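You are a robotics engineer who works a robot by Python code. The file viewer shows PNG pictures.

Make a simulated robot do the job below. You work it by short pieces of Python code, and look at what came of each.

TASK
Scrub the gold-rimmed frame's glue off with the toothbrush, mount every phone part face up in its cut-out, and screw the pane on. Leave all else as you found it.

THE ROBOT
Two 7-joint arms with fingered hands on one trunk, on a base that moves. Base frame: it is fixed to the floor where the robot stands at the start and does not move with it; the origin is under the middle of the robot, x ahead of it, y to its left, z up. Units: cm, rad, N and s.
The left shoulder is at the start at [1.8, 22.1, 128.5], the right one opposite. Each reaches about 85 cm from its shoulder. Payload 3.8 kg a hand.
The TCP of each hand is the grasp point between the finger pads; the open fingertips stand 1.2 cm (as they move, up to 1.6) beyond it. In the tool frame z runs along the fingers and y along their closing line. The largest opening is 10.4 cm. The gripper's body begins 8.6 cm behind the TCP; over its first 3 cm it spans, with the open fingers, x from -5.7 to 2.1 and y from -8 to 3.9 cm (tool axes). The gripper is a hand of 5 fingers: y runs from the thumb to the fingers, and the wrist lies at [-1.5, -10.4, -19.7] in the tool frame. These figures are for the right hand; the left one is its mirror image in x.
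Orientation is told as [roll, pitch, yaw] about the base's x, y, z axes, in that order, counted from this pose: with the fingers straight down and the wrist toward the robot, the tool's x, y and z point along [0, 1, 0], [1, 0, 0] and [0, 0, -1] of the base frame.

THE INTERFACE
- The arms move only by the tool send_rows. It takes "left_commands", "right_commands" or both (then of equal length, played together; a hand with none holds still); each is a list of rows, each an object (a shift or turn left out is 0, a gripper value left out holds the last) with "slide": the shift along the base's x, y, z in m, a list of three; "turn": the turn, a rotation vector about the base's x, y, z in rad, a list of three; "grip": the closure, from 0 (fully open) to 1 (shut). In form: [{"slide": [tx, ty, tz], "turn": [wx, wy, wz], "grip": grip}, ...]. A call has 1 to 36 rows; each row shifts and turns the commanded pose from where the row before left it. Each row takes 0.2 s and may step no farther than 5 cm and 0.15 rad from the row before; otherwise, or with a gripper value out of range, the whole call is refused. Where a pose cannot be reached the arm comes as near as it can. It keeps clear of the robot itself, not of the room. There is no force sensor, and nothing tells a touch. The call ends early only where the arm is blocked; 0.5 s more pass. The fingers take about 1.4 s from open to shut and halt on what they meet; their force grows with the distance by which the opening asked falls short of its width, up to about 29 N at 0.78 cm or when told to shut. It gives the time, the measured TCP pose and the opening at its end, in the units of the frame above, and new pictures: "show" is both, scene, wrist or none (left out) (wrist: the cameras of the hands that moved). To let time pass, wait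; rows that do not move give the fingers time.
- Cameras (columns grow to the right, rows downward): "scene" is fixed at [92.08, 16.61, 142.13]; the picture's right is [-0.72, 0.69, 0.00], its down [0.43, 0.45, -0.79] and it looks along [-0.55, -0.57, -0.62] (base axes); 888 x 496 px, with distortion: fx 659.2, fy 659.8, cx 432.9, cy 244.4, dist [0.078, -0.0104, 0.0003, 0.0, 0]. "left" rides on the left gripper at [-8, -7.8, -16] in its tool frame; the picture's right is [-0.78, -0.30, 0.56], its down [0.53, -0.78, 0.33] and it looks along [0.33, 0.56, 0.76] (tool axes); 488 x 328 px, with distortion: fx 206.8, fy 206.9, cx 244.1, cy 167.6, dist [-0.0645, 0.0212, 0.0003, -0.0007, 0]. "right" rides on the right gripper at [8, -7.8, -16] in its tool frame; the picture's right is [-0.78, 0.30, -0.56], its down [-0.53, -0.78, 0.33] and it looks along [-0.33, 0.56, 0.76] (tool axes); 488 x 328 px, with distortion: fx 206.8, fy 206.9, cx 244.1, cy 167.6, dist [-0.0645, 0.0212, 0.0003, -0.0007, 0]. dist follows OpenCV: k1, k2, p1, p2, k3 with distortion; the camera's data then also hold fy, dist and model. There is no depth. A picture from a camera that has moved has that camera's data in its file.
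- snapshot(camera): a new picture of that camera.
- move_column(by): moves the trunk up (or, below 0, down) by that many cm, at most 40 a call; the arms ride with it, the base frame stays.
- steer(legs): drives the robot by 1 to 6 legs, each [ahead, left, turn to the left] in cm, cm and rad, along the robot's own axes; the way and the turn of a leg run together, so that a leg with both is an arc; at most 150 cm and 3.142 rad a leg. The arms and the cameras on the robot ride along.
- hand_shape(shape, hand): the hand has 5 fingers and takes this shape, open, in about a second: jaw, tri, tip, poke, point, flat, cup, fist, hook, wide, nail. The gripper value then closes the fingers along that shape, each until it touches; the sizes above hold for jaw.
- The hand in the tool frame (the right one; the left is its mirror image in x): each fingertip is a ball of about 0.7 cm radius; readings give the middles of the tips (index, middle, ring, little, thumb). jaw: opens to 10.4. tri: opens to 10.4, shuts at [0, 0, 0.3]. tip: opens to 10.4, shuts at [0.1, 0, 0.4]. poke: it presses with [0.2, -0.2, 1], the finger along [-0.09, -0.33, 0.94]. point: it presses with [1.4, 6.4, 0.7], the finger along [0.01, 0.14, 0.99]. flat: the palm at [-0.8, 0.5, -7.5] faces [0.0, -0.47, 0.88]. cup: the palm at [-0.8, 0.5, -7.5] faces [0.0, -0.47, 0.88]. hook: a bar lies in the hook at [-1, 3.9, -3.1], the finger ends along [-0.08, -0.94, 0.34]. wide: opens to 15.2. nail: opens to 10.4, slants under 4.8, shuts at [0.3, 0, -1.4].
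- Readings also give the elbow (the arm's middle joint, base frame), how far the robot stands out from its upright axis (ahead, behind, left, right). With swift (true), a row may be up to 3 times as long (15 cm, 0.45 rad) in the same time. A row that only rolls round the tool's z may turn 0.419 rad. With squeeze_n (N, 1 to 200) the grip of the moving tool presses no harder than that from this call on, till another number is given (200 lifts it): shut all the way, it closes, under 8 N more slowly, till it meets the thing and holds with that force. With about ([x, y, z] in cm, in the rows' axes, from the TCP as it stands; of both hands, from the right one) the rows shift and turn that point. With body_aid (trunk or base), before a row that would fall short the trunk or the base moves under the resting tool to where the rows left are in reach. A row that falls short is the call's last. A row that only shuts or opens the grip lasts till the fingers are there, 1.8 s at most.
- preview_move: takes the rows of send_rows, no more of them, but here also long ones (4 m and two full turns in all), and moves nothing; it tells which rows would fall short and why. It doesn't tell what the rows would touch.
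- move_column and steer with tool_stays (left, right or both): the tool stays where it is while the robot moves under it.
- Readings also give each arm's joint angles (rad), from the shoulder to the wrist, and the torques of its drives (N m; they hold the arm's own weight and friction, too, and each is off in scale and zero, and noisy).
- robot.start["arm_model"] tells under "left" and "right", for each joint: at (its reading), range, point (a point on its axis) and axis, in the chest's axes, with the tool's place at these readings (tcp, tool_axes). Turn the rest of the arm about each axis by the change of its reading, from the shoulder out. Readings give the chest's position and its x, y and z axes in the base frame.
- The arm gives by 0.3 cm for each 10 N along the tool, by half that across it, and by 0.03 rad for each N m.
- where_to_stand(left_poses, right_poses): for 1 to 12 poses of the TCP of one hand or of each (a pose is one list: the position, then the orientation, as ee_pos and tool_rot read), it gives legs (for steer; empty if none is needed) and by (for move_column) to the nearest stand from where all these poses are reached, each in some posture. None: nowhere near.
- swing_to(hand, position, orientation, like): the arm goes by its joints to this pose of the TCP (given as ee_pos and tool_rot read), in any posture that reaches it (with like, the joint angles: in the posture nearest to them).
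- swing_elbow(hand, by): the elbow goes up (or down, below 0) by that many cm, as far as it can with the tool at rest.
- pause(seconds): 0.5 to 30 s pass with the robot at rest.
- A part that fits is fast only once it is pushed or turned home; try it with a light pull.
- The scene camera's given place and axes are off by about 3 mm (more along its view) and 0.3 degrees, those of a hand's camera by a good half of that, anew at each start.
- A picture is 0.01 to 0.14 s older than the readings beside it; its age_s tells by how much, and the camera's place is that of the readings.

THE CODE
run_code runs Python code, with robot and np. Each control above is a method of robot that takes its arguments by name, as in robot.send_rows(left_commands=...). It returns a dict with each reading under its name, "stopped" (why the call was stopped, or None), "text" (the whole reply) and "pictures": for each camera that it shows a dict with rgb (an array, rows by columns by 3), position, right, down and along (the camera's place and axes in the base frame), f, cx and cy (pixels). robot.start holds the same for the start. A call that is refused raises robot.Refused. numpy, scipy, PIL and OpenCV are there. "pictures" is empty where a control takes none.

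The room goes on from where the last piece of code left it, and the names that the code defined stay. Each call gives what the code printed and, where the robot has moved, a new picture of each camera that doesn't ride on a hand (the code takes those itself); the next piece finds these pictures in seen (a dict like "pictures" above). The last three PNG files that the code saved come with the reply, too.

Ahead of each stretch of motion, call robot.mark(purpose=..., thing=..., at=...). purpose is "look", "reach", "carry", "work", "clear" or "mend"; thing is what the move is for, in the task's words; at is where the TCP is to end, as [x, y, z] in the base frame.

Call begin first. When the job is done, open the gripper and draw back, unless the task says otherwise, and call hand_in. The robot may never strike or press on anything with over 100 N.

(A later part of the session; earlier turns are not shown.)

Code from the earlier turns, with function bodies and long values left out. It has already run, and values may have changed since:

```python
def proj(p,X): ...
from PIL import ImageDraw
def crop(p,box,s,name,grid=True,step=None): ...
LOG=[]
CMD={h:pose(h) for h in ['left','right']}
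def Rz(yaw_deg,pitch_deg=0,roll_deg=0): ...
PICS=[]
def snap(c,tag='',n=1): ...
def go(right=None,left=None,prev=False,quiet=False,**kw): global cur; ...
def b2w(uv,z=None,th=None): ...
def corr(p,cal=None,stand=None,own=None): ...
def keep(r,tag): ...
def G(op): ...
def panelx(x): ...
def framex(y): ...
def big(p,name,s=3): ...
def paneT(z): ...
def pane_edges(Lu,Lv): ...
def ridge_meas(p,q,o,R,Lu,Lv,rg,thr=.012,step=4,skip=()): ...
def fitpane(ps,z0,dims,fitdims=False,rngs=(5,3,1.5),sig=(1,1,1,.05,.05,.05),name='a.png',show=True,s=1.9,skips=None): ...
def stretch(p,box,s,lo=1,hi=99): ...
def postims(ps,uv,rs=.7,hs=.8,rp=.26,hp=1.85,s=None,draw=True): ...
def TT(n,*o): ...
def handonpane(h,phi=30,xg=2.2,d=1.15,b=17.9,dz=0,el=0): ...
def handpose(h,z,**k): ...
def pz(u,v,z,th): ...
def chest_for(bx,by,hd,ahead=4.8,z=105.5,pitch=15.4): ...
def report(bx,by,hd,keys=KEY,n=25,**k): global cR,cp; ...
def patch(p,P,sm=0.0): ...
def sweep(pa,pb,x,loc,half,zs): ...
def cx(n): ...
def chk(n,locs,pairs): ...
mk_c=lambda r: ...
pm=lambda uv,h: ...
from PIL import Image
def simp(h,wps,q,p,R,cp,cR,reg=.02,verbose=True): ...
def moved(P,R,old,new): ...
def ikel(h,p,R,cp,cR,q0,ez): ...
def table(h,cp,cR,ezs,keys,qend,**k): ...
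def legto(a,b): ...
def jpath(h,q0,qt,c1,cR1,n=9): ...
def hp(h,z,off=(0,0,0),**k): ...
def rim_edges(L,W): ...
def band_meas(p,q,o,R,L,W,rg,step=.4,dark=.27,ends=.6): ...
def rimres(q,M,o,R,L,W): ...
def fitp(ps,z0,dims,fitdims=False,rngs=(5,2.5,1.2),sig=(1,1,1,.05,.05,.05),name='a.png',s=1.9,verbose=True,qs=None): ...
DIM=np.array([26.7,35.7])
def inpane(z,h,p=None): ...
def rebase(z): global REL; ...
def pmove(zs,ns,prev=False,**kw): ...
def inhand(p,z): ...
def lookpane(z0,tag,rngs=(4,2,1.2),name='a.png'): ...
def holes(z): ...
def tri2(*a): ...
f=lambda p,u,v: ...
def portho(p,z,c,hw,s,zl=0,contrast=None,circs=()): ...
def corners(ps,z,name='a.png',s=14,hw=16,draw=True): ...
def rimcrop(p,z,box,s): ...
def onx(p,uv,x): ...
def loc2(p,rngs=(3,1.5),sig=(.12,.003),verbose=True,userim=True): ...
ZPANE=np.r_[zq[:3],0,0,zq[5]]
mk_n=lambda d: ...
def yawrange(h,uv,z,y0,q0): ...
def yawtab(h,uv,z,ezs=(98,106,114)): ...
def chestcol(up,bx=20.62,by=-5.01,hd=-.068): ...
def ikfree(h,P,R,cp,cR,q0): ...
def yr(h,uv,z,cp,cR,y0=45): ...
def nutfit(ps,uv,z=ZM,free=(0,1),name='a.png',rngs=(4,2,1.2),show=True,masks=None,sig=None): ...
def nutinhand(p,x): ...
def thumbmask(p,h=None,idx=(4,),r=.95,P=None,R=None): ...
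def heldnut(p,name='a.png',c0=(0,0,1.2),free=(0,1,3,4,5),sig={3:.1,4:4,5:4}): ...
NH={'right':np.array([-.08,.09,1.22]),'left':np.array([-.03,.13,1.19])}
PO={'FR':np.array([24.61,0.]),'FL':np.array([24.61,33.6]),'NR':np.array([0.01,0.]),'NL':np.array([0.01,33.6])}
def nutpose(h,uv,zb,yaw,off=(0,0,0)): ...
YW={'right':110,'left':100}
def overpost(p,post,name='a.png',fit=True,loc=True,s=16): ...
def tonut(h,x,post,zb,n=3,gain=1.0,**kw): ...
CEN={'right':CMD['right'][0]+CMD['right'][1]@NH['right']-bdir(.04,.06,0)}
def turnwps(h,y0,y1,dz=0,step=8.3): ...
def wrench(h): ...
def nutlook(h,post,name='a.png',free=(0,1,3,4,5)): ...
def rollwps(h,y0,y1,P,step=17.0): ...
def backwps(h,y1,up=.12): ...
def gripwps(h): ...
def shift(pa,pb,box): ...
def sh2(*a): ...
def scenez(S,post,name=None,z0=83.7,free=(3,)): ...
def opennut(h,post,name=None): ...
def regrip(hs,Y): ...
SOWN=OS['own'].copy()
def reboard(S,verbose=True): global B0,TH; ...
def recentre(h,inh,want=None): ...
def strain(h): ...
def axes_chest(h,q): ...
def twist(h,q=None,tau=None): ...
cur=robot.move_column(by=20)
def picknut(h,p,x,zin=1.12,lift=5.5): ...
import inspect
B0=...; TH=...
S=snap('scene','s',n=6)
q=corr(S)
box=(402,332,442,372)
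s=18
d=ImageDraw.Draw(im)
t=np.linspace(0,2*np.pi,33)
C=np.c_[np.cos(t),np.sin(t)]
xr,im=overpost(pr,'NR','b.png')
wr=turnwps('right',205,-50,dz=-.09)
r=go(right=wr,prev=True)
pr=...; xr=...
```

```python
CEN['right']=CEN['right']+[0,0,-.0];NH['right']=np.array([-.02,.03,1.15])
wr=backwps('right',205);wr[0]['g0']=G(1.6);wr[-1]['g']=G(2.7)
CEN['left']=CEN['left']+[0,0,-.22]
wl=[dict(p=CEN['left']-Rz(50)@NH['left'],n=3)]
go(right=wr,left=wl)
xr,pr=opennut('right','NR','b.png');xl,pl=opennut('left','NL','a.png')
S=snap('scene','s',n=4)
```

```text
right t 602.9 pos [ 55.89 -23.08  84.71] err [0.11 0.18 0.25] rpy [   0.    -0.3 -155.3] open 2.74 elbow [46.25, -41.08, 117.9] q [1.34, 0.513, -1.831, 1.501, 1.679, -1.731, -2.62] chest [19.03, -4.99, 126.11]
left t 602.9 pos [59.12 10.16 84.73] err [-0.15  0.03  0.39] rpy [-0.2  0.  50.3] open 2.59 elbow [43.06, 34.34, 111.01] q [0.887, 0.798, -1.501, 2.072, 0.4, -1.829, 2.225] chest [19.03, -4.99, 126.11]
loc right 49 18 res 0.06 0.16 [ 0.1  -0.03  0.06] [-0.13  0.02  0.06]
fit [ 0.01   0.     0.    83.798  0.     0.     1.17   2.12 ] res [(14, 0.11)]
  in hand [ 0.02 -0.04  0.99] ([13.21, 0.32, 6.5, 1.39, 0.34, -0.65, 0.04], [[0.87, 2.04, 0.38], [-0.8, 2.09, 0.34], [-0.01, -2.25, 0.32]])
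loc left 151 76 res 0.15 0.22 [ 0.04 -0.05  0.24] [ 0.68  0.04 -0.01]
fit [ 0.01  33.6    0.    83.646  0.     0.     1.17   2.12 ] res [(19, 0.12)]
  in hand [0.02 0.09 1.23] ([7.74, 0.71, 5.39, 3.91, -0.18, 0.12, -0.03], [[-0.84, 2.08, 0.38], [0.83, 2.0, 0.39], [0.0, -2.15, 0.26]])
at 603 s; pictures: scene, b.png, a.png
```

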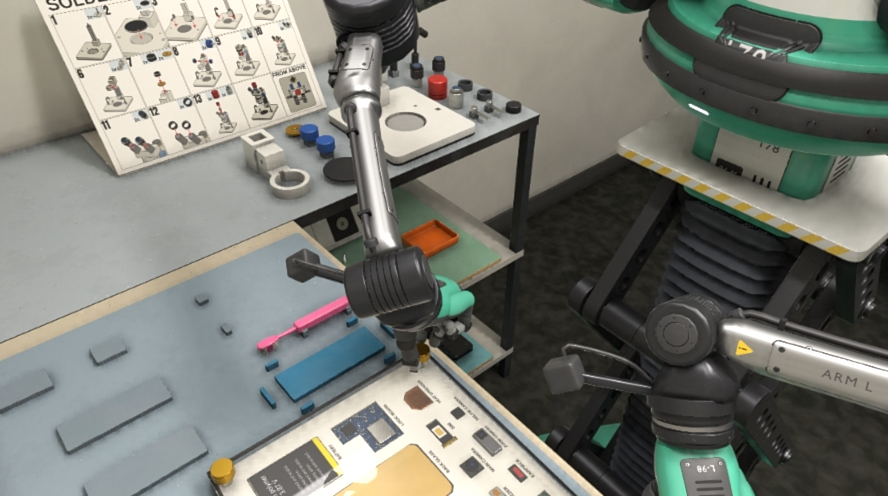

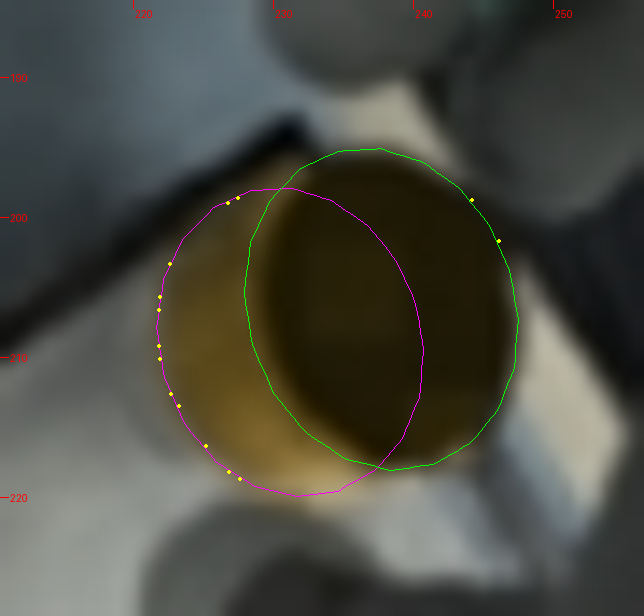

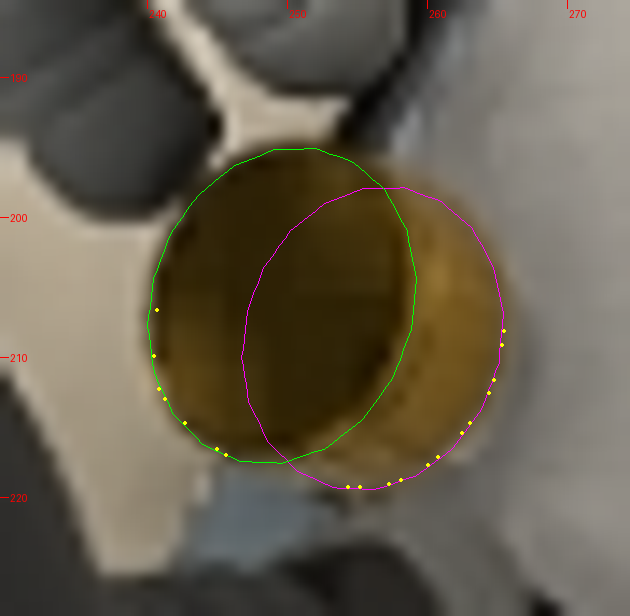

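```python
old=[p for p in PICS if p['cam']=='left' and p.get('tag')=='NL open']
print([(np.round(p['tcp'][0],2)) for p in old])
m=Image.new('RGB',(976*2-100,656))
m.paste(Image.fromarray(old[1]['rgb']).resize((976,656),Image.BICUBIC).crop((50,0,976,656)),(0,0));m.paste(Image.fromarray(old[-1]['rgb']).resize((976,656),Image.BICUBIC).crop((50,0,976,656)),(926,0));m.save('a.png')
```

```text
[array([58.93, 10.21, 84.79]), array([59.18, 10.11, 84.86]), array([59.2 , 10.39, 84.84]), array([59.05, 10.13, 84.96]), array([59.12, 10.16, 84.73])]
at 603 s; pictures: a.png
```

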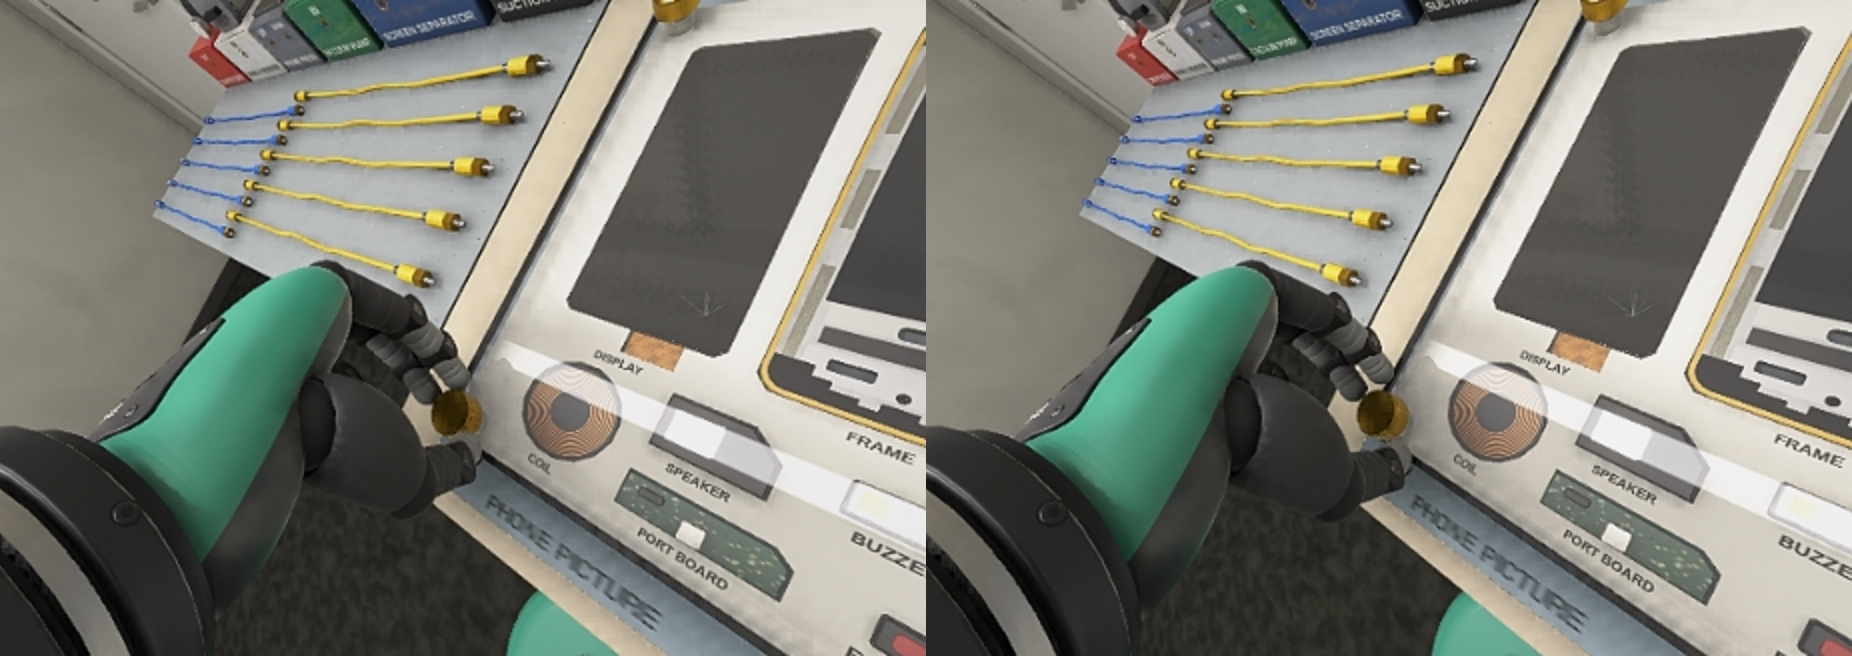

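```python
for p in [old[0],old[1],old[3],old[4]]:
    p=dict(p);p['own']=np.zeros(6);loc2(p,userim=False)
    q=corr(p);o,R=paneT(ZPANE);M=band_meas(p,q,o,R,*DIM,3);r=rimres(q,M,o,R,*DIM)
    print(M.shape,r.shape)
    for k in np.unique(M[:,0]): 
        i=M[:,0]==k;print('  side',k,i.sum(),np.round(np.median(r.reshape(len(M),-1)[i],axis=0),2) if len(r)%len(M)==0 else None)
```

```text
loc left 148 0 res 0.11 0.00 [ 0.03 -0.02  0.15] [-0.01  0.01  0.  ]
(71, 9) (71,)
  side 2.0 43 [-0.2]
  side 3.0 28 [-0.09]
loc left 148 0 res 0.08 0.00 [-0.16  0.03  0.07] [ 0.04 -0.05  0.07]
(66, 9) (66,)
  side 2.0 38 [-0.17]
  side 3.0 28 [-0.22]
loc left 149 0 res 0.10 0.00 [-0.03 -0.02  0.15] [-0.02 -0.09 -0.  ]
(80, 9) (80,)
  side 2.0 54 [-0.62]
  side 3.0 26 [0.28]
loc left 151 0 res 0.08 0.00 [ 0.03 -0.01  0.12] [ 0.02 -0.03 -0.04]
(78, 9) (78,)
  side 2.0 51 [-0.66]
  side 3.0 27 [0.3]
at 603 s; pictures: none, as the robot has not moved
```

```python
def nz(p,post,free=(3,),name=None):
    p=dict(p);p['own']=np.zeros(6);loc2(p,userim=False,verbose=False)
    x=nutfit([p],PO[post],83.7,free=free,show=bool(name),name=name,rngs=(2.5,1.5,1),masks={0:thumbmask(p,r=.8)});return x,p
for i,p in enumerate(PICS):
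    t=p.get('tag') or ''
    if i>375 and p['cam']=='left' and ('open' in t or 'hover' in t or 'after' in t):
        print(i,t,end=' ');nz(p,'FL' if 'FL' in t else 'NL')
```

```text
388 FL open fit [24.61  33.6    0.    83.974  0.     0.     1.17   2.12 ] res [(15, 0.06)]
395 FL open fit [24.61  33.6    0.    83.762  0.     0.     1.17   2.12 ] res [(13, 0.1)]
402 FL open fit [24.61  33.6    0.    83.711  0.     0.     1.17   2.12 ] res [(18, 0.09)]
406 FL open fit [24.61  33.6    0.    83.681  0.     0.     1.17   2.12 ] res [(18, 0.12)]
409 after FL fit [24.61  33.6    0.    83.587  0.     0.     1.17   2.12 ] res [(30, 0.1)]
416 NL hover fit [ 0.01  33.6    0.    83.754  0.     0.     1.17   2.12 ] res [(29, 0.11)]
425 NL open fit [ 0.01  33.6    0.    83.687  0.     0.     1.17   2.12 ] res [(16, 0.13)]
431 NL open fit [ 0.01  33.6    0.    83.617  0.     0.     1.17   2.12 ] res [(14, 0.07)]
441 NL open fit [ 0.01  33.6    0.    83.666  0.     0.     1.17   2.12 ] res [(28, 0.1)]
446 NL open fit [ 0.01  33.6    0.    83.575  0.     0.     1.17   2.12 ] res [(12, 0.08)]
454 NL open fit [ 0.01  33.6    0.    83.588  0.     0.     1.17   2.12 ] res [(16, 0.12)]
at 603 s; pictures: none, as the robot has not moved
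```

```python
CEN['right']=CEN['right']+[0,0,.12]+CMD['right'][1]@np.array([.02,-.05,0])
CEN['left']=CEN['left']+[0,0,-.03]
robot.mark(purpose='work',thing='cap nuts on the two near posts',at=[float(v) for v in np.round(CEN['right']+[0,0,1.15],1)])
go(right=[dict(p=CEN['right']-Rz(205)@NH['right'],n=1),dict(g=1.0,n=1)],left=[dict(p=CEN['left']-Rz(50)@NH['left'],n=1),dict(g=1.0,n=1)],squeeze_n=10)
for h in ('right','left'): print(h,twist(h),strain(h),cur[h+'_fingertips'])
```

```text
right t 604.1 pos [ 55.92 -23.07  84.7 ] err [0.09 0.18 0.12] rpy [   0.    -0.3 -155.3] open 0.51 elbow [46.23, -40.93, 118.09] q [1.342, 0.511, -1.831, 1.499, 1.679, -1.735, -2.62] chest [19.02, -4.96, 126.11]
left t 604.1 pos [59.1  10.3  84.75] err [-0.17  0.17  0.44] rpy [-0.2  0.  50.3] open 0.61 elbow [42.5, 34.47, 110.9] q [0.888, 0.798, -1.499, 2.072, 0.403, -1.829, 2.224] chest [19.02, -4.96, 126.11]
right (-0.026, [-0.53, -0.06, 0.05]) {'dy': np.float64(-0.08), 'thx': np.float64(-0.04), 'tau': 0.0, 'open': 0.51, 'err': [0.09, 0.18, 0.12]} [[0.93, 1.15, 0.52], [-0.86, 1.23, 0.36], [-2.51, -0.72, -5.6], [-3.67, -0.8, -6.2], [-0.04, -1.3, 0.33]]
left (0.111, [0.09, -0.13, 0.19]) {'dy': np.float64(-0.01), 'thx': np.float64(0.02), 'tau': -0.07, 'open': 0.61, 'err': [-0.17, 0.17, 0.44]} [[-0.91, 0.97, 0.37], [0.94, 0.98, 0.46], [2.46, -0.77, -5.58], [3.72, -0.76, -6.22], [0.02, -1.37, 0.3]]
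at 604 s; pictures: scene
```

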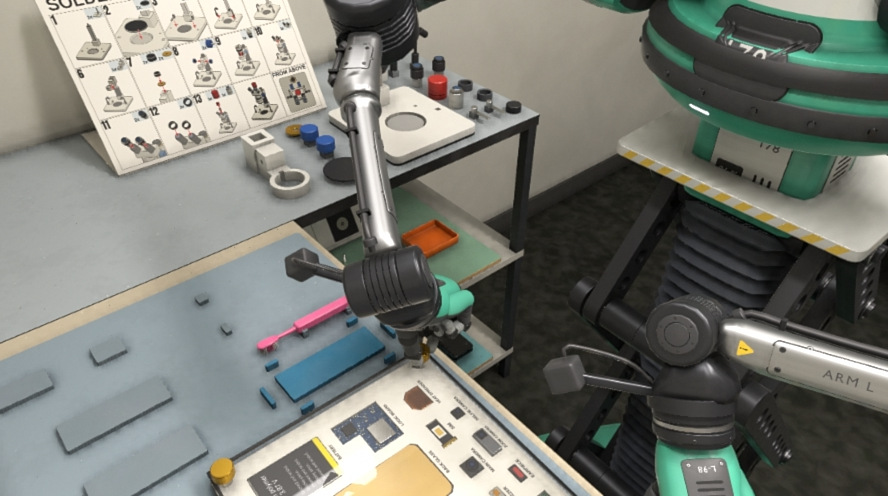

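```python
go(right=turnwps('right',205,165,dz=-.01))
for h in ('right','left'): print(h,twist(h),strain(h),cur[h+'_fingertips'])
pr=snap('right','NR turn',n=3);pl=snap('left','NL turn',n=3)
m=Image.new('RGB',(1400,650));m.paste(crop(pr,(200,175,270,240),10,'/tmp/x.bmp'),(0,0));m.paste(crop(pl,(218,175,288,240),10,'/tmp/x.bmp'),(700,0));m.save('a.png')
```

```text
right t 605.6 pos [ 56.04 -23.23  84.87] err [0.22 0.04 0.3 ] rpy [  0.3   0.  164.6] open 0.79 elbow [43.33, -44.33, 117.31] q [1.265, 0.656, -1.707, 1.47, 1.874, -1.553, -2.171] chest [19.05, -5.04, 126.17]
right (-0.008, [-1.36, -0.37, 0.29]) {'dy': np.float64(-0.17), 'thx': np.float64(-0.15), 'tau': 0.01, 'open': 0.79, 'err': [0.22, 0.04, 0.3]} [[0.89, 1.06, 0.36], [-0.86, 1.23, 0.36], [-2.5, -0.48, -6.56], [-3.59, -0.61, -6.94], [-0.15, -1.21, 0.18]]
left (0.171, [0.07, -0.23, 0.3]) {'dy': np.float64(-0.12), 'thx': np.float64(0.02), 'tau': -0.1, 'open': 0.7, 'err': [-0.22, 0.15, 0.41]} [[-0.91, 0.97, 0.37], [0.79, 1.09, 0.42], [2.47, -0.48, -6.46], [3.75, -0.66, -6.98], [0.02, -1.31, 0.19]]
at 606 s; pictures: scene, a.png
```

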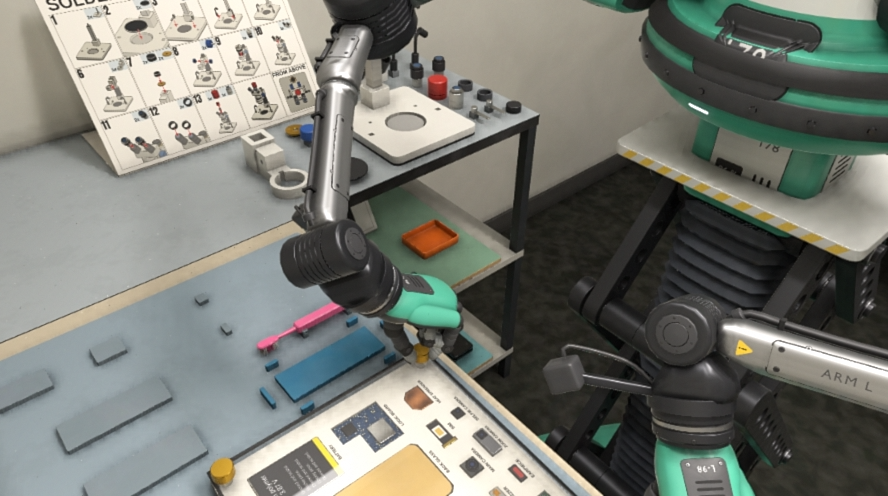

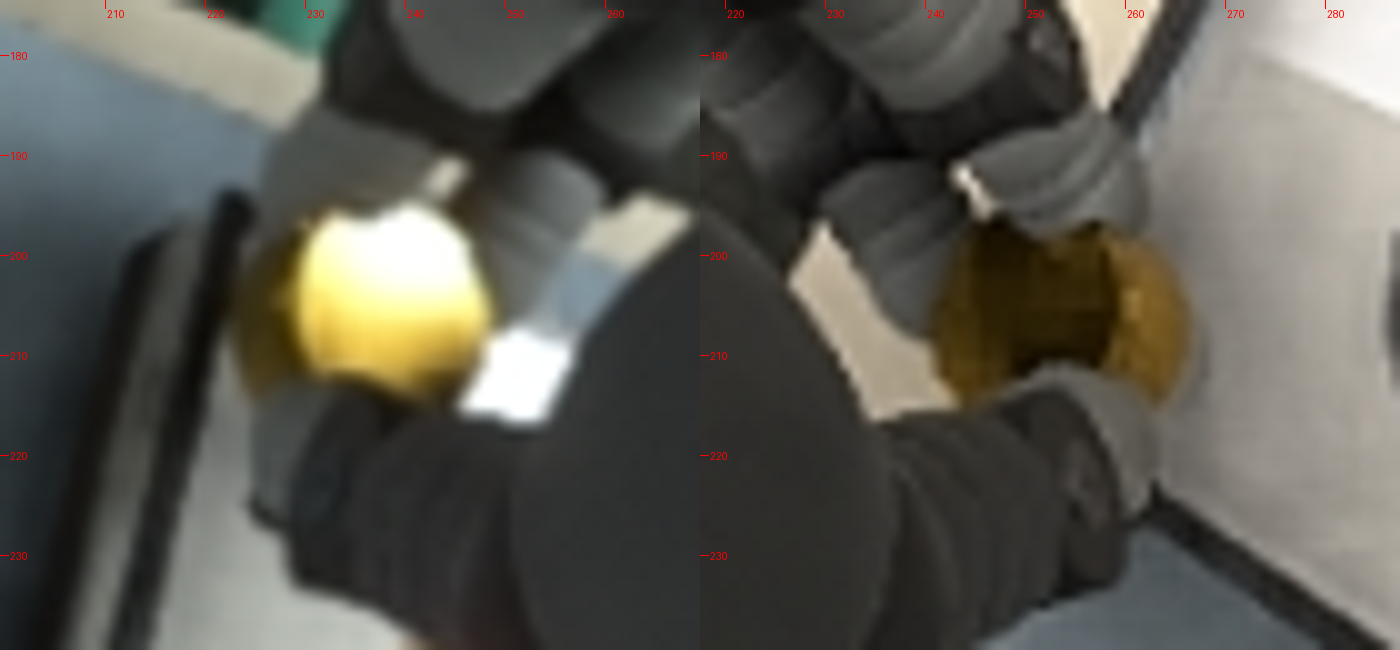

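```python
wr=turnwps('right',165,-50,dz=-.05)
wl=[dict(n=len(wr)-6)]+turnwps('left',50,10,dz=0,step=7)
go(right=wr,left=wl)
for h in ('right','left'): print(h,twist(h),strain(h),cur[h+'_fingertips'])
xr,pr=nutlook('right','NR','b.png');pl=snap('left','NL turn',n=4);xl,_=nz(pl,'NL',name='a.png')
```

```text
right t 611.1 pos [ 55.91 -23.19  84.81] err [0.12 0.02 0.29] rpy [  0.3  -0.3 -50.4] open 0.62 elbow [34.43, -45.97, 107.74] q [0.675, 0.744, -1.325, 2.107, 0.206, -1.85, 2.021] chest [18.93, -5.13, 126.17]
left t 611.1 pos [59.1  10.34 84.72] err [-0.15  0.16  0.41] rpy [-0.1 -0.3 10.2] open 0.62 elbow [39.45, 39.8, 115.55] q [0.965, 1.051, -1.653, 2.222, 0.227, -1.318, 1.721] chest [18.93, -5.13, 126.17]
right (-0.068, [-1.09, 0.43, -0.21]) {'dy': np.float64(-0.19), 'thx': np.float64(-0.15), 'tau': 0.09, 'open': 0.62, 'err': [0.12, 0.02, 0.29]} [[0.95, 1.04, 0.4], [-0.86, 1.23, 0.36], [-2.53, -0.36, -6.54], [-3.62, -0.47, -6.98], [-0.15, -1.21, 0.18]]
left (0.312, [0.08, -0.35, 0.5]) {'dy': np.float64(-0.02), 'thx': np.float64(0.02), 'tau': -0.19, 'open': 0.62, 'err': [-0.15, 0.16, 0.41]} [[-0.91, 0.97, 0.37], [0.9, 0.99, 0.51], [2.5, -0.43, -6.46], [3.65, -0.57, -7.1], [0.02, -1.31, 0.19]]
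loc right 200 19 res 0.14 0.09 [ 0.1   0.12 -0.09] [0.29 0.06 0.63]
fit [ 0.04  -0.026  0.    83.683 -0.051  0.423  1.17   2.12 ] res [(16, 0.1)]
  in hand [-0.14  0.08  1.15] axis in tool deg [-0.8 -0.3]
  off [ 0.03 -0.03] tcp z 84.84 ([9.17, 0.77, 6.35, 5.46, -1.17, -0.05, 0.09], [[0.95, 1.04, 0.4], [-0.86, 1.23, 0.36], [-0.15, -1.21, 0.18]])
fit [ 0.01  33.6    0.    83.556  0.     0.     1.17   2.12 ] res [(14, 0.06)]
at 611 s; pictures: scene, b.png, a.png
```

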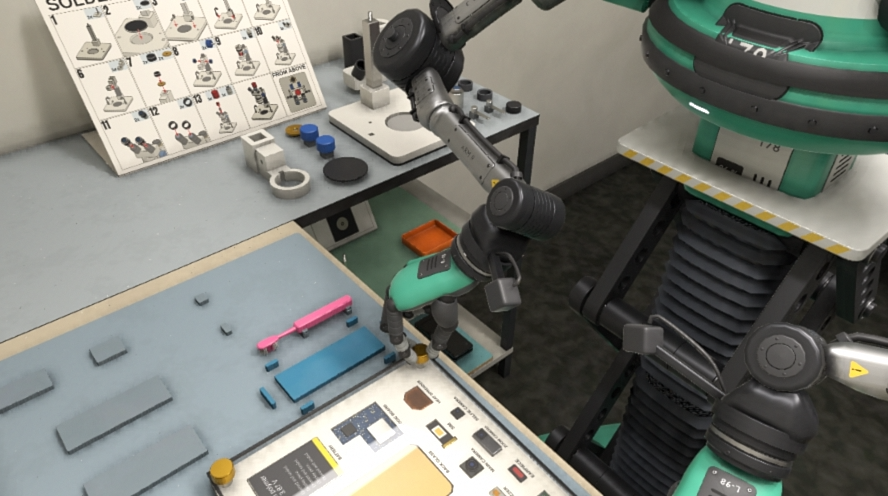

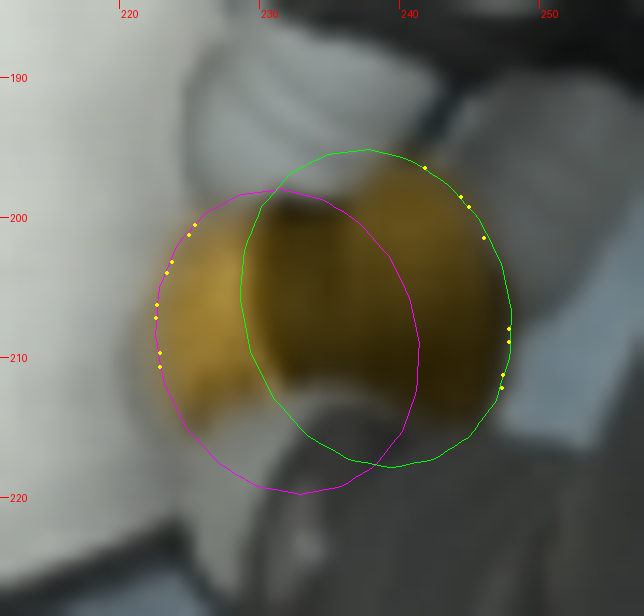

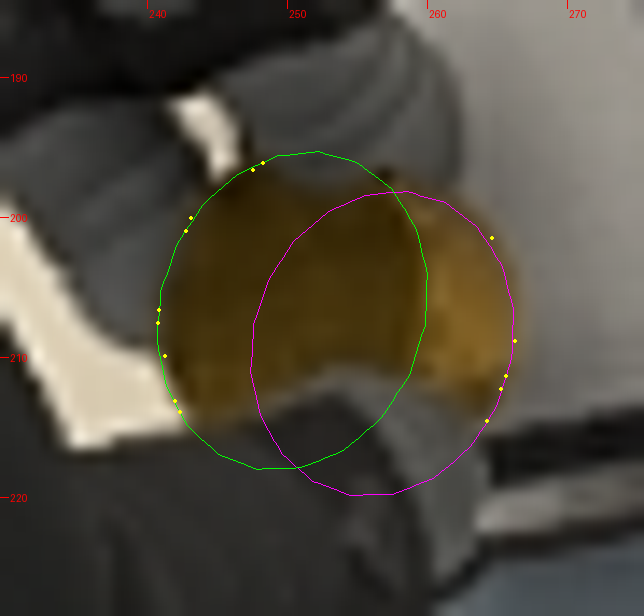

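```python
go(left=turnwps('left',10,-20,dz=0.04,step=6))
for h in ('right','left'): print(h,twist(h),strain(h),cur[h+'_fingertips'])
pl=snap('left','NL turn',n=4);xl,_=nz(pl,'NL',name='a.png')
S=snap('scene','s',n=4);b0,th0=B0.copy(),TH;reboard(S);print(B0-b0,np.degrees(TH-th0))
if np.linalg.norm(B0-b0)<.06 and abs(np.degrees(TH-th0))<.08: B0,TH=b0,th0
```

```text
left t 612.5 pos [59.19 10.28 84.73] err [-0.07  0.06  0.38] rpy [ -0.3  -0.1 -19.7] open 0.54 elbow [36.91, 42.32, 118.76] q [1.028, 1.211, -1.698, 2.21, 0.305, -0.838, 1.23] chest [18.94, -5.14, 126.17]
right (-0.03, [-1.12, 0.59, -0.26]) {'dy': np.float64(-0.23), 'thx': np.float64(-0.01), 'tau': 0.15, 'open': 0.59, 'err': [0.09, -0.03, 0.27]} [[1.02, 1.0, 0.42], [-0.86, 1.23, 0.36], [-2.53, -0.36, -6.54], [-3.62, -0.47, -6.98], [-0.01, -1.19, 0.28]]
left (0.137, [-0.15, -0.62, 0.45]) {'dy': np.float64(0.02), 'thx': np.float64(-0.03), 'tau': 0.01, 'open': 0.54, 'err': [-0.07, 0.06, 0.38]} [[-0.88, 1.01, 0.52], [0.9, 0.99, 0.51], [2.5, -0.43, -6.46], [3.65, -0.57, -7.1], [-0.03, -1.34, 0.26]]
fit [ 0.01  33.6    0.    83.582  0.     0.     1.17   2.12 ] res [(12, 0.11)]
board 169 57 res 0.09 shift [-0.51 -0.1 ] turn deg -1.40
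[0.019 0.002] 0.053325705312653404
at 613 s; pictures: scene, a.png
```

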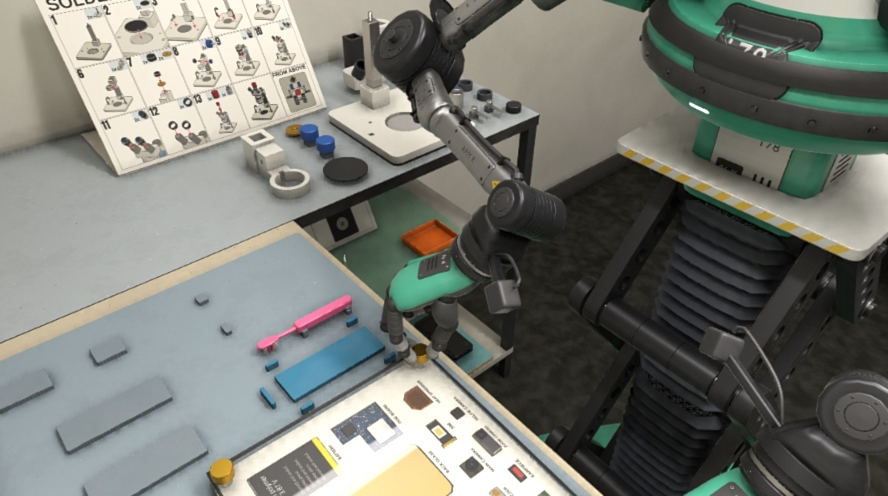

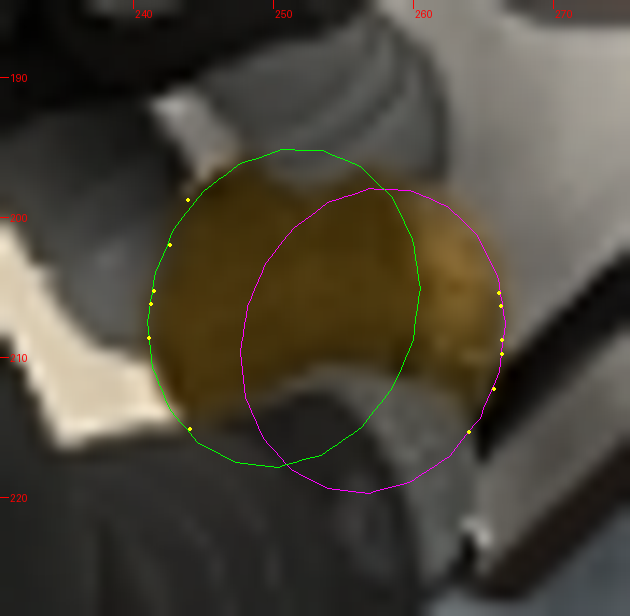

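```python
go(left=turnwps('left',-20,-80,dz=0.0,step=7))
for h in ('left',): print(h,twist(h),strain(h),cur[h+'_fingertips'])
pl=snap('left','NL turn',n=4);xl,_=nz(pl,'NL',name='a.png')
```

```text
left t 614.7 pos [59.32 10.18 84.75] err [-0.02 -0.08  0.4 ] rpy [  0.1  -0.3 -79.7] open 0.68 elbow [39.73, 41.17, 122.09] q [1.412, 1.157, -1.997, 1.909, 1.847, -0.51, -0.908] chest [18.95, -5.18, 126.18]
left (0.247, [-0.37, -0.3, 0.38]) {'dy': np.float64(0.12), 'thx': np.float64(0.07), 'tau': -0.12, 'open': 0.68, 'err': [-0.02, -0.08, 0.4]} [[-0.89, 1.03, 0.43], [1.04, 0.91, 0.38], [2.5, -0.43, -6.46], [3.65, -0.57, -7.1], [0.07, -1.29, 0.32]]
fit [ 0.01  33.6    0.    83.637  0.     0.     1.17   2.12 ] res [(18, 0.09)]
at 615 s; pictures: scene, a.png
```

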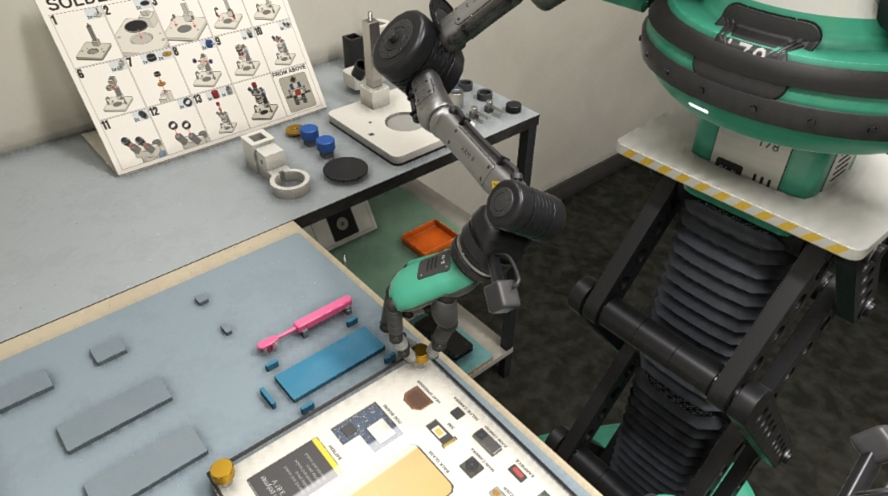

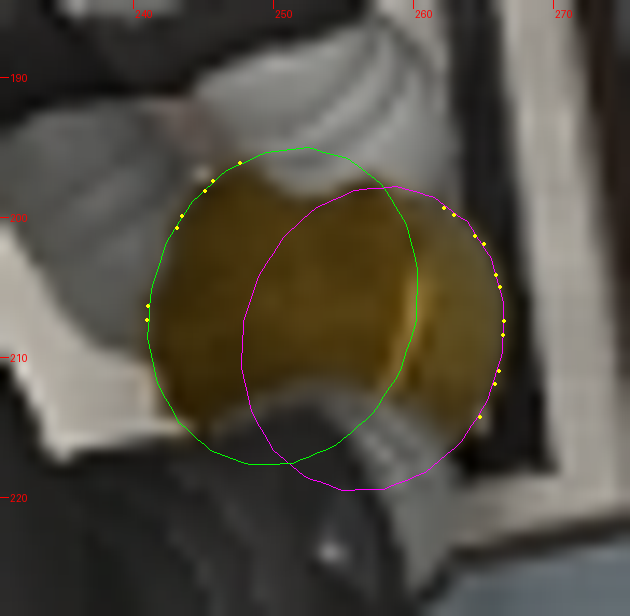

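```python
go(left=turnwps('left',-80,-140,dz=0.0,step=7))
for h in ('left',): print(h,twist(h),strain(h),cur[h+'_fingertips'])
pl=snap('left','NL turn',n=4);xl,_=nz(pl,'NL',name='a.png')
```

```text
left t 616.9 pos [59.29 10.14 84.74] err [-0.12 -0.07  0.39] rpy [  -0.1   -0.2 -139.7] open 0.67 elbow [46.65, 35.17, 119.88] q [1.372, 0.843, -1.871, 1.536, 2.108, -1.218, -1.906] chest [19.0, -5.2, 126.23]
left (0.046, [-0.22, -0.58, 0.34]) {'dy': np.float64(0.12), 'thx': np.float64(0.07), 'tau': 0.08, 'open': 0.67, 'err': [-0.12, -0.07, 0.39]} [[-0.89, 1.03, 0.43], [1.04, 0.91, 0.38], [2.5, -0.43, -6.46], [3.65, -0.57, -7.1], [0.07, -1.29, 0.32]]
fit [ 0.01  33.6    0.    83.596  0.     0.     1.17   2.12 ] res [(9, 0.06)]
at 617 s; pictures: scene, a.png
```

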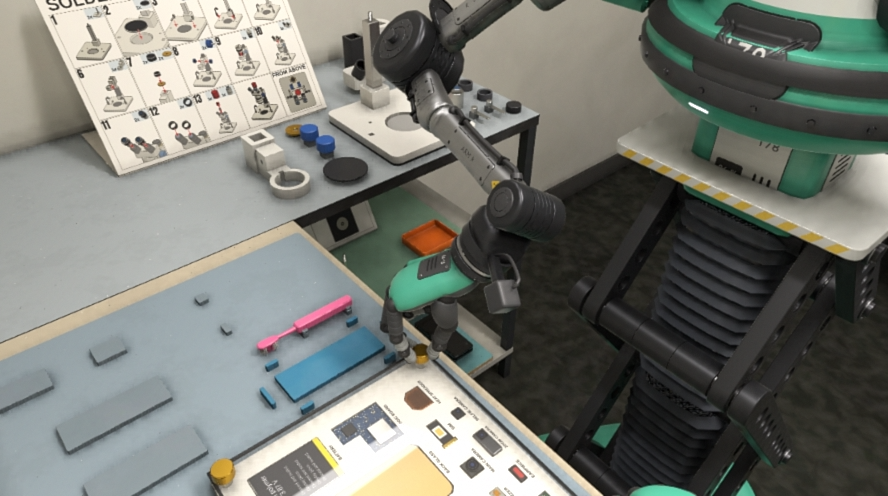

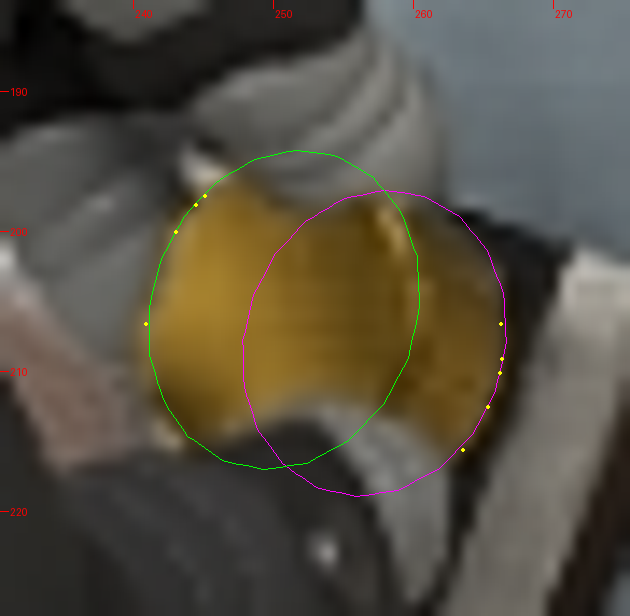

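```python
go(left=turnwps('left',-140,-210,dz=0.0,step=7))
for h in ('left',): print(h,twist(h),strain(h),cur[h+'_fingertips'])
pl=snap('left','NL turn',n=4);xl,_=nz(pl,'NL',name='a.png')
```

```text
left t 619.2 pos [59.14 10.11 84.74] err [-0.25 -0.01  0.39] rpy [ -0.1   0.3 150.5] open 0.59 elbow [51.14, 27.57, 120.59] q [1.449, 0.539, -1.977, 1.489, 1.78, -1.632, -2.653] chest [18.95, -5.17, 126.2]
left (0.307, [-0.17, -0.75, 0.69]) {'dy': np.float64(0.36), 'thx': np.float64(-0.22), 'tau': -0.1, 'open': 0.59, 'err': [-0.25, -0.01, 0.39]} [[-0.91, 1.24, 0.5], [0.92, 0.88, 0.4], [2.5, -0.43, -6.46], [3.65, -0.57, -7.1], [-0.22, -1.32, 0.23]]
fit [ 0.01  33.6    0.    83.568  0.     0.     1.17   2.12 ] res [(17, 0.06)]
at 619 s; pictures: scene, a.png
```

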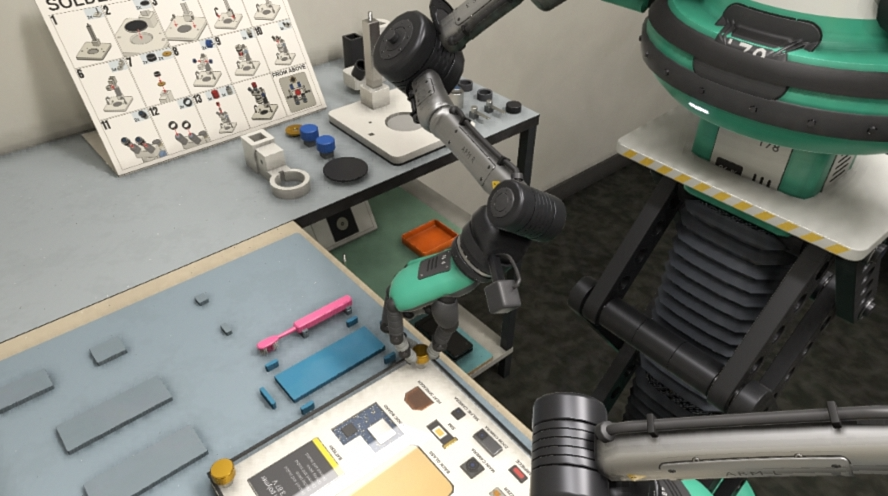

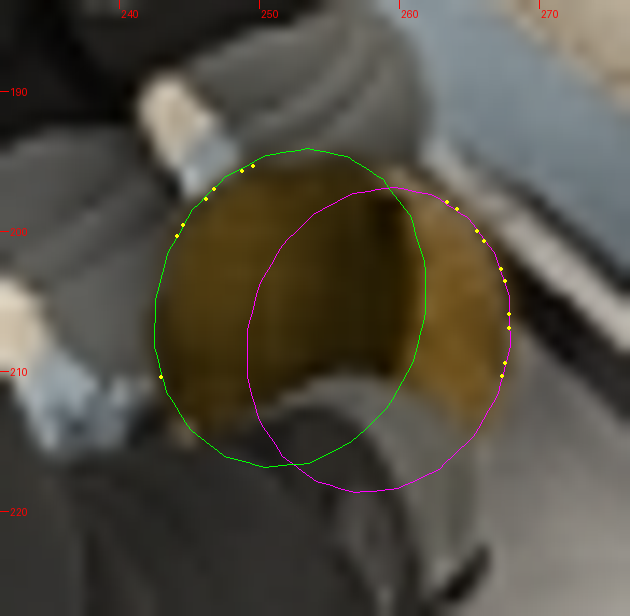

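```python
print(len(LOG),LOG[-1] if not isinstance(LOG[-1],dict) else list(LOG[-1].keys()))
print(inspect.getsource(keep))
print([k for k in PICS[-1].keys()])
```

```text
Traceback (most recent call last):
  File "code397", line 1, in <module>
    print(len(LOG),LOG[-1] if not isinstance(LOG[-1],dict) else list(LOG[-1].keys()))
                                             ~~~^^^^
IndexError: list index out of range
at 619 s; pictures: none, as the robot has not moved
```

```python
print([k for k in PICS[-1].keys()])
for i,p in enumerate(PICS):
    if 372<i<411 and p['cam']!='scene':
        P,R=p['tcp'];yaw=np.degrees(np.arctan2(R[1,1],R[0,1]))
        t=np.array(p['tips'])
        print(i,p['cam'],p['tag'],np.round(P,2),'yaw %.1f'%yaw,'dy %.2f thx %.2f'%(t[0,1]-t[1,1],t[4,0]),'span %.2f'%((t[0,1]+t[1,1])/2-t[4,1]))
```

```text
['position', 'right', 'down', 'along', 'f', 'cx', 'cy', 'fy', 'dist', 'model', 'age_s', 'rgb', 'cam', 'tag', 't', 'stand', 'tcp', 'tips']
373 right FR on3 [ 80.96 -25.12  84.89] yaw 110.0 dy 0.01 thx -0.02 span 2.84
374 right FR turn [ 80.95 -24.89  84.74] yaw 0.1 dy -0.19 thx -0.02 span 2.83
376 right FR turn [ 81.09 -24.87  84.73] yaw -104.9 dy -0.19 thx -0.02 span 2.83
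378 right FR turn [ 81.19 -24.87  84.9 ] yaw -104.9 dy 0.02 thx 0.09 span 2.97
379 right FR 215 open [ 80.99 -25.05  84.81] yaw 110.1 dy 0.11 thx 0.02 span 3.84
381 left FL low [83.49  8.41 85.67] yaw 99.9 dy 0.15 thx -0.07 span 2.77
382 right FR 430 [ 81.16 -24.87  84.82] yaw -104.9 dy -0.19 thx -0.01 span 2.90
383 right FR 430 open [ 80.9  -25.14  84.77] yaw 109.8 dy -0.07 thx -0.02 span 3.94
384 left FL turn [83.5   8.5  84.85] yaw 99.8 dy 0.17 thx -0.01 span 2.97
386 left FL turn [83.49  8.59 84.69] yaw -105.0 dy 0.13 thx 0.07 span 2.88
387 right FR open [ 81.18 -25.21  84.69] yaw 110.0 dy -0.10 thx -0.03 span 3.83
388 left FL open [83.48  8.31 84.65] yaw 100.0 dy 0.01 thx 0.02 span 4.05
390 left FL turn [83.44  8.61 84.55] yaw -105.3 dy -0.07 thx 0.02 span 2.92
392 left FL turn [83.64  8.68 84.62] yaw -105.1 dy -0.07 thx 0.00 span 2.92
393 right FR 1075 [ 81.27 -24.81  84.75] yaw -105.5 dy -0.02 thx 0.03 span 2.91
394 right FR open [ 80.99 -25.11  84.8 ] yaw 109.8 dy 0.03 thx 0.00 span 3.96
395 left FL open [83.46  8.08 84.81] yaw 99.9 dy 0.00 thx 0.07 span 3.90
397 left FL turn [83.56  8.55 84.49] yaw -104.9 dy -0.16 thx 0.02 span 2.26
399 right FR open [ 80.83 -24.78  84.81] yaw -0.4 dy 0.19 thx -0.07 span 4.12
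400 right x [ 80.83 -24.78  84.81] yaw -0.4 dy 0.19 thx -0.07 span 4.12
402 left FL open [83.48  8.28 84.72] yaw 99.9 dy -0.07 thx 0.04 span 4.26
403 right FR snug [ 81.03 -24.85  85.05] yaw -25.1 dy 0.19 thx -0.08 span -2.69
405 right after FR [ 80.93 -25.13  88.28] yaw -25.2 dy -0.14 thx -0.01 span 4.05
406 left FL open [83.57  8.07 84.71] yaw 99.9 dy 0.01 thx 0.02 span 3.99
407 left FL 910 [83.77  7.79 84.55] yaw 9.9 dy -0.22 thx 0.17 span 2.91
409 left after FL [83.54  8.04 87.14] yaw 10.0 dy 0.05 thx -0.01 span 5.20
410 right nutA [ 61.66 -43.67  85.25] yaw 0.0 dy -0.06 thx 0.03 span 5.31
at 619 s; pictures: none, as the robot has not moved
```

```python
go(left=turnwps('left',-210,-220,dz=0.0,step=5))
print(twist('left'),strain('left'),cur['left_fingertips']);print(twist('right'),strain('right'))
robot.mark(purpose='clear',thing='cap nut on the near left post',at=[float(v) for v in np.round(CMD['left'][0]+[0,0,4],1)])
go(left=[dict(n=4,g0=G(1.0),g=G(3.6))])
print(twist('left'),strain('left'));print(twist('right'),strain('right'))
pl=snap('left','NL open',n=6);xl,_=nz(pl,'NL',name='a.png')
```

```text
left t 620.0 pos [59.27 10.07 84.66] err [-0.11 -0.04  0.31] rpy [ -0.3   0.3 140.4] open 0.7 elbow [51.65, 26.85, 121.32] q [1.48, 0.513, -2.025, 1.527, 1.721, -1.639, -2.754] chest [18.96, -5.09, 126.14]
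(0.083, [-0.58, -0.68, 0.4]) {'dy': np.float64(0.11), 'thx': np.float64(-0.11), 'tau': 0.09, 'open': 0.7, 'err': [-0.11, -0.04, 0.31]} [[-0.99, 1.09, 0.32], [0.98, 0.98, 0.37], [2.5, -0.43, -6.46], [3.65, -0.57, -7.1], [-0.11, -1.3, 0.26]]
(-0.052, [-1.59, -0.08, 0.11]) {'dy': np.float64(-0.26), 'thx': np.float64(-0.15), 'tau': 0.04, 'open': 0.63, 'err': [0.11, 0.08, 0.27]}
left t 622.6 pos [59.32 10.21 84.69] err [-0.06  0.1   0.34] rpy [ -0.4   0.5 140.3] open 3.91 elbow [51.57, 26.58, 121.15] q [1.48, 0.511, -2.025, 1.525, 1.719, -1.641, -2.754] chest [18.99, -5.07, 126.14]
(0.087, [-0.47, 0.1, -0.0]) {'dy': np.float64(0.03), 'thx': np.float64(0.03), 'tau': -0.06, 'open': 3.91, 'err': [-0.06, 0.1, 0.34]}
(-0.051, [-1.54, 0.15, -0.01]) {'dy': np.float64(-0.1), 'thx': np.float64(0.0), 'tau': 0.08, 'open': 0.69, 'err': [0.12, 0.06, 0.26]}
fit [ 0.01 33.6   0.   83.54  0.    0.    1.17  2.12] res [(26, 0.1)]
at 623 s; pictures: scene, a.png
```

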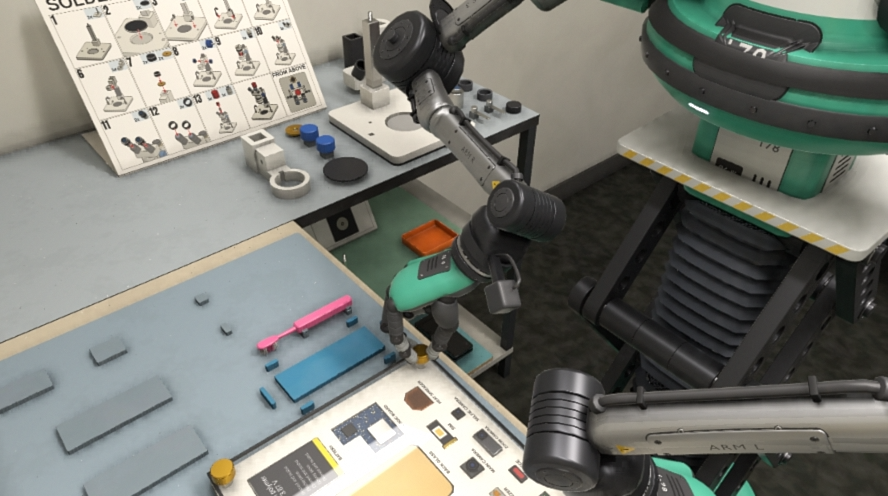

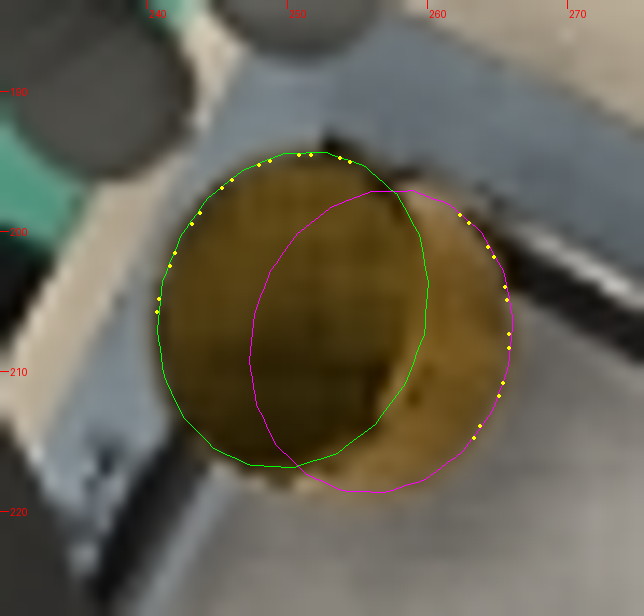

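```python
robot.mark(purpose='work',thing='cap nuts on the two near posts',at=[float(v) for v in np.round(CEN['left']+[0,0,1.15],1)])
CEN['left']=CEN['left']+[0,0,.05]
Pl=CEN['left']+[0,0,NH['left'][2]+.12]
wl=rollwps('left',-220,50,Pl)+[dict(p=CEN['left']-Rz(50)@NH['left'],n=2,g0=G(3.6),g=G(2.8))];YW['left']=50
Pr=CEN['right']+[0,0,NH['right'][2]+.12]
go(right=[dict(p=Pr,n=3,g0=G(1.2),g=G(3.3))],left=wl)
pl=snap('left','NL open',n=8);xl,_=nz(pl,'NL',name='a.png')
S=snap('scene','NR 510',n=8);xs=scenez(S,'NR','b.png');xs=scenez(S,'FR','c.png')
```

```text
right t 627.9 pos [ 56.15 -23.13  84.86] err [0.35 0.12 0.22] rpy [  0.1  -0.5 -50.2] open 3.2 elbow [34.96, -46.13, 107.43] q [0.679, 0.742, -1.323, 2.107, 0.208, -1.857, 2.016] chest [18.96, -5.06, 126.16]
left t 627.9 pos [59.06 10.25 84.68] err [-0.21  0.12  0.28] rpy [-0.3  0.3 50. ] open 2.67 elbow [42.64, 34.33, 111.08] q [0.88, 0.798, -1.492, 2.072, 0.4, -1.826, 2.218] chest [18.96, -5.06, 126.16]
fit [ 0.01  33.6    0.    83.494  0.     0.     1.17   2.12 ] res [(16, 0.13)]
loc scene 173 61 res 0.09 0.07 [-0.06 -0.14 -0.05] [0.   0.01 0.  ]
fit [ 0.01  0.    0.   83.74  0.    0.    1.17  2.12] res [(14, 0.09)]
loc scene 173 61 res 0.09 0.07 [-0.06 -0.14 -0.05] [0.   0.01 0.  ]
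fit [24.61  0.    0.   83.55  0.    0.    1.17  2.12] res [(29, 0.12)]
at 628 s; pictures: scene, a.png, b.png, c.png
```

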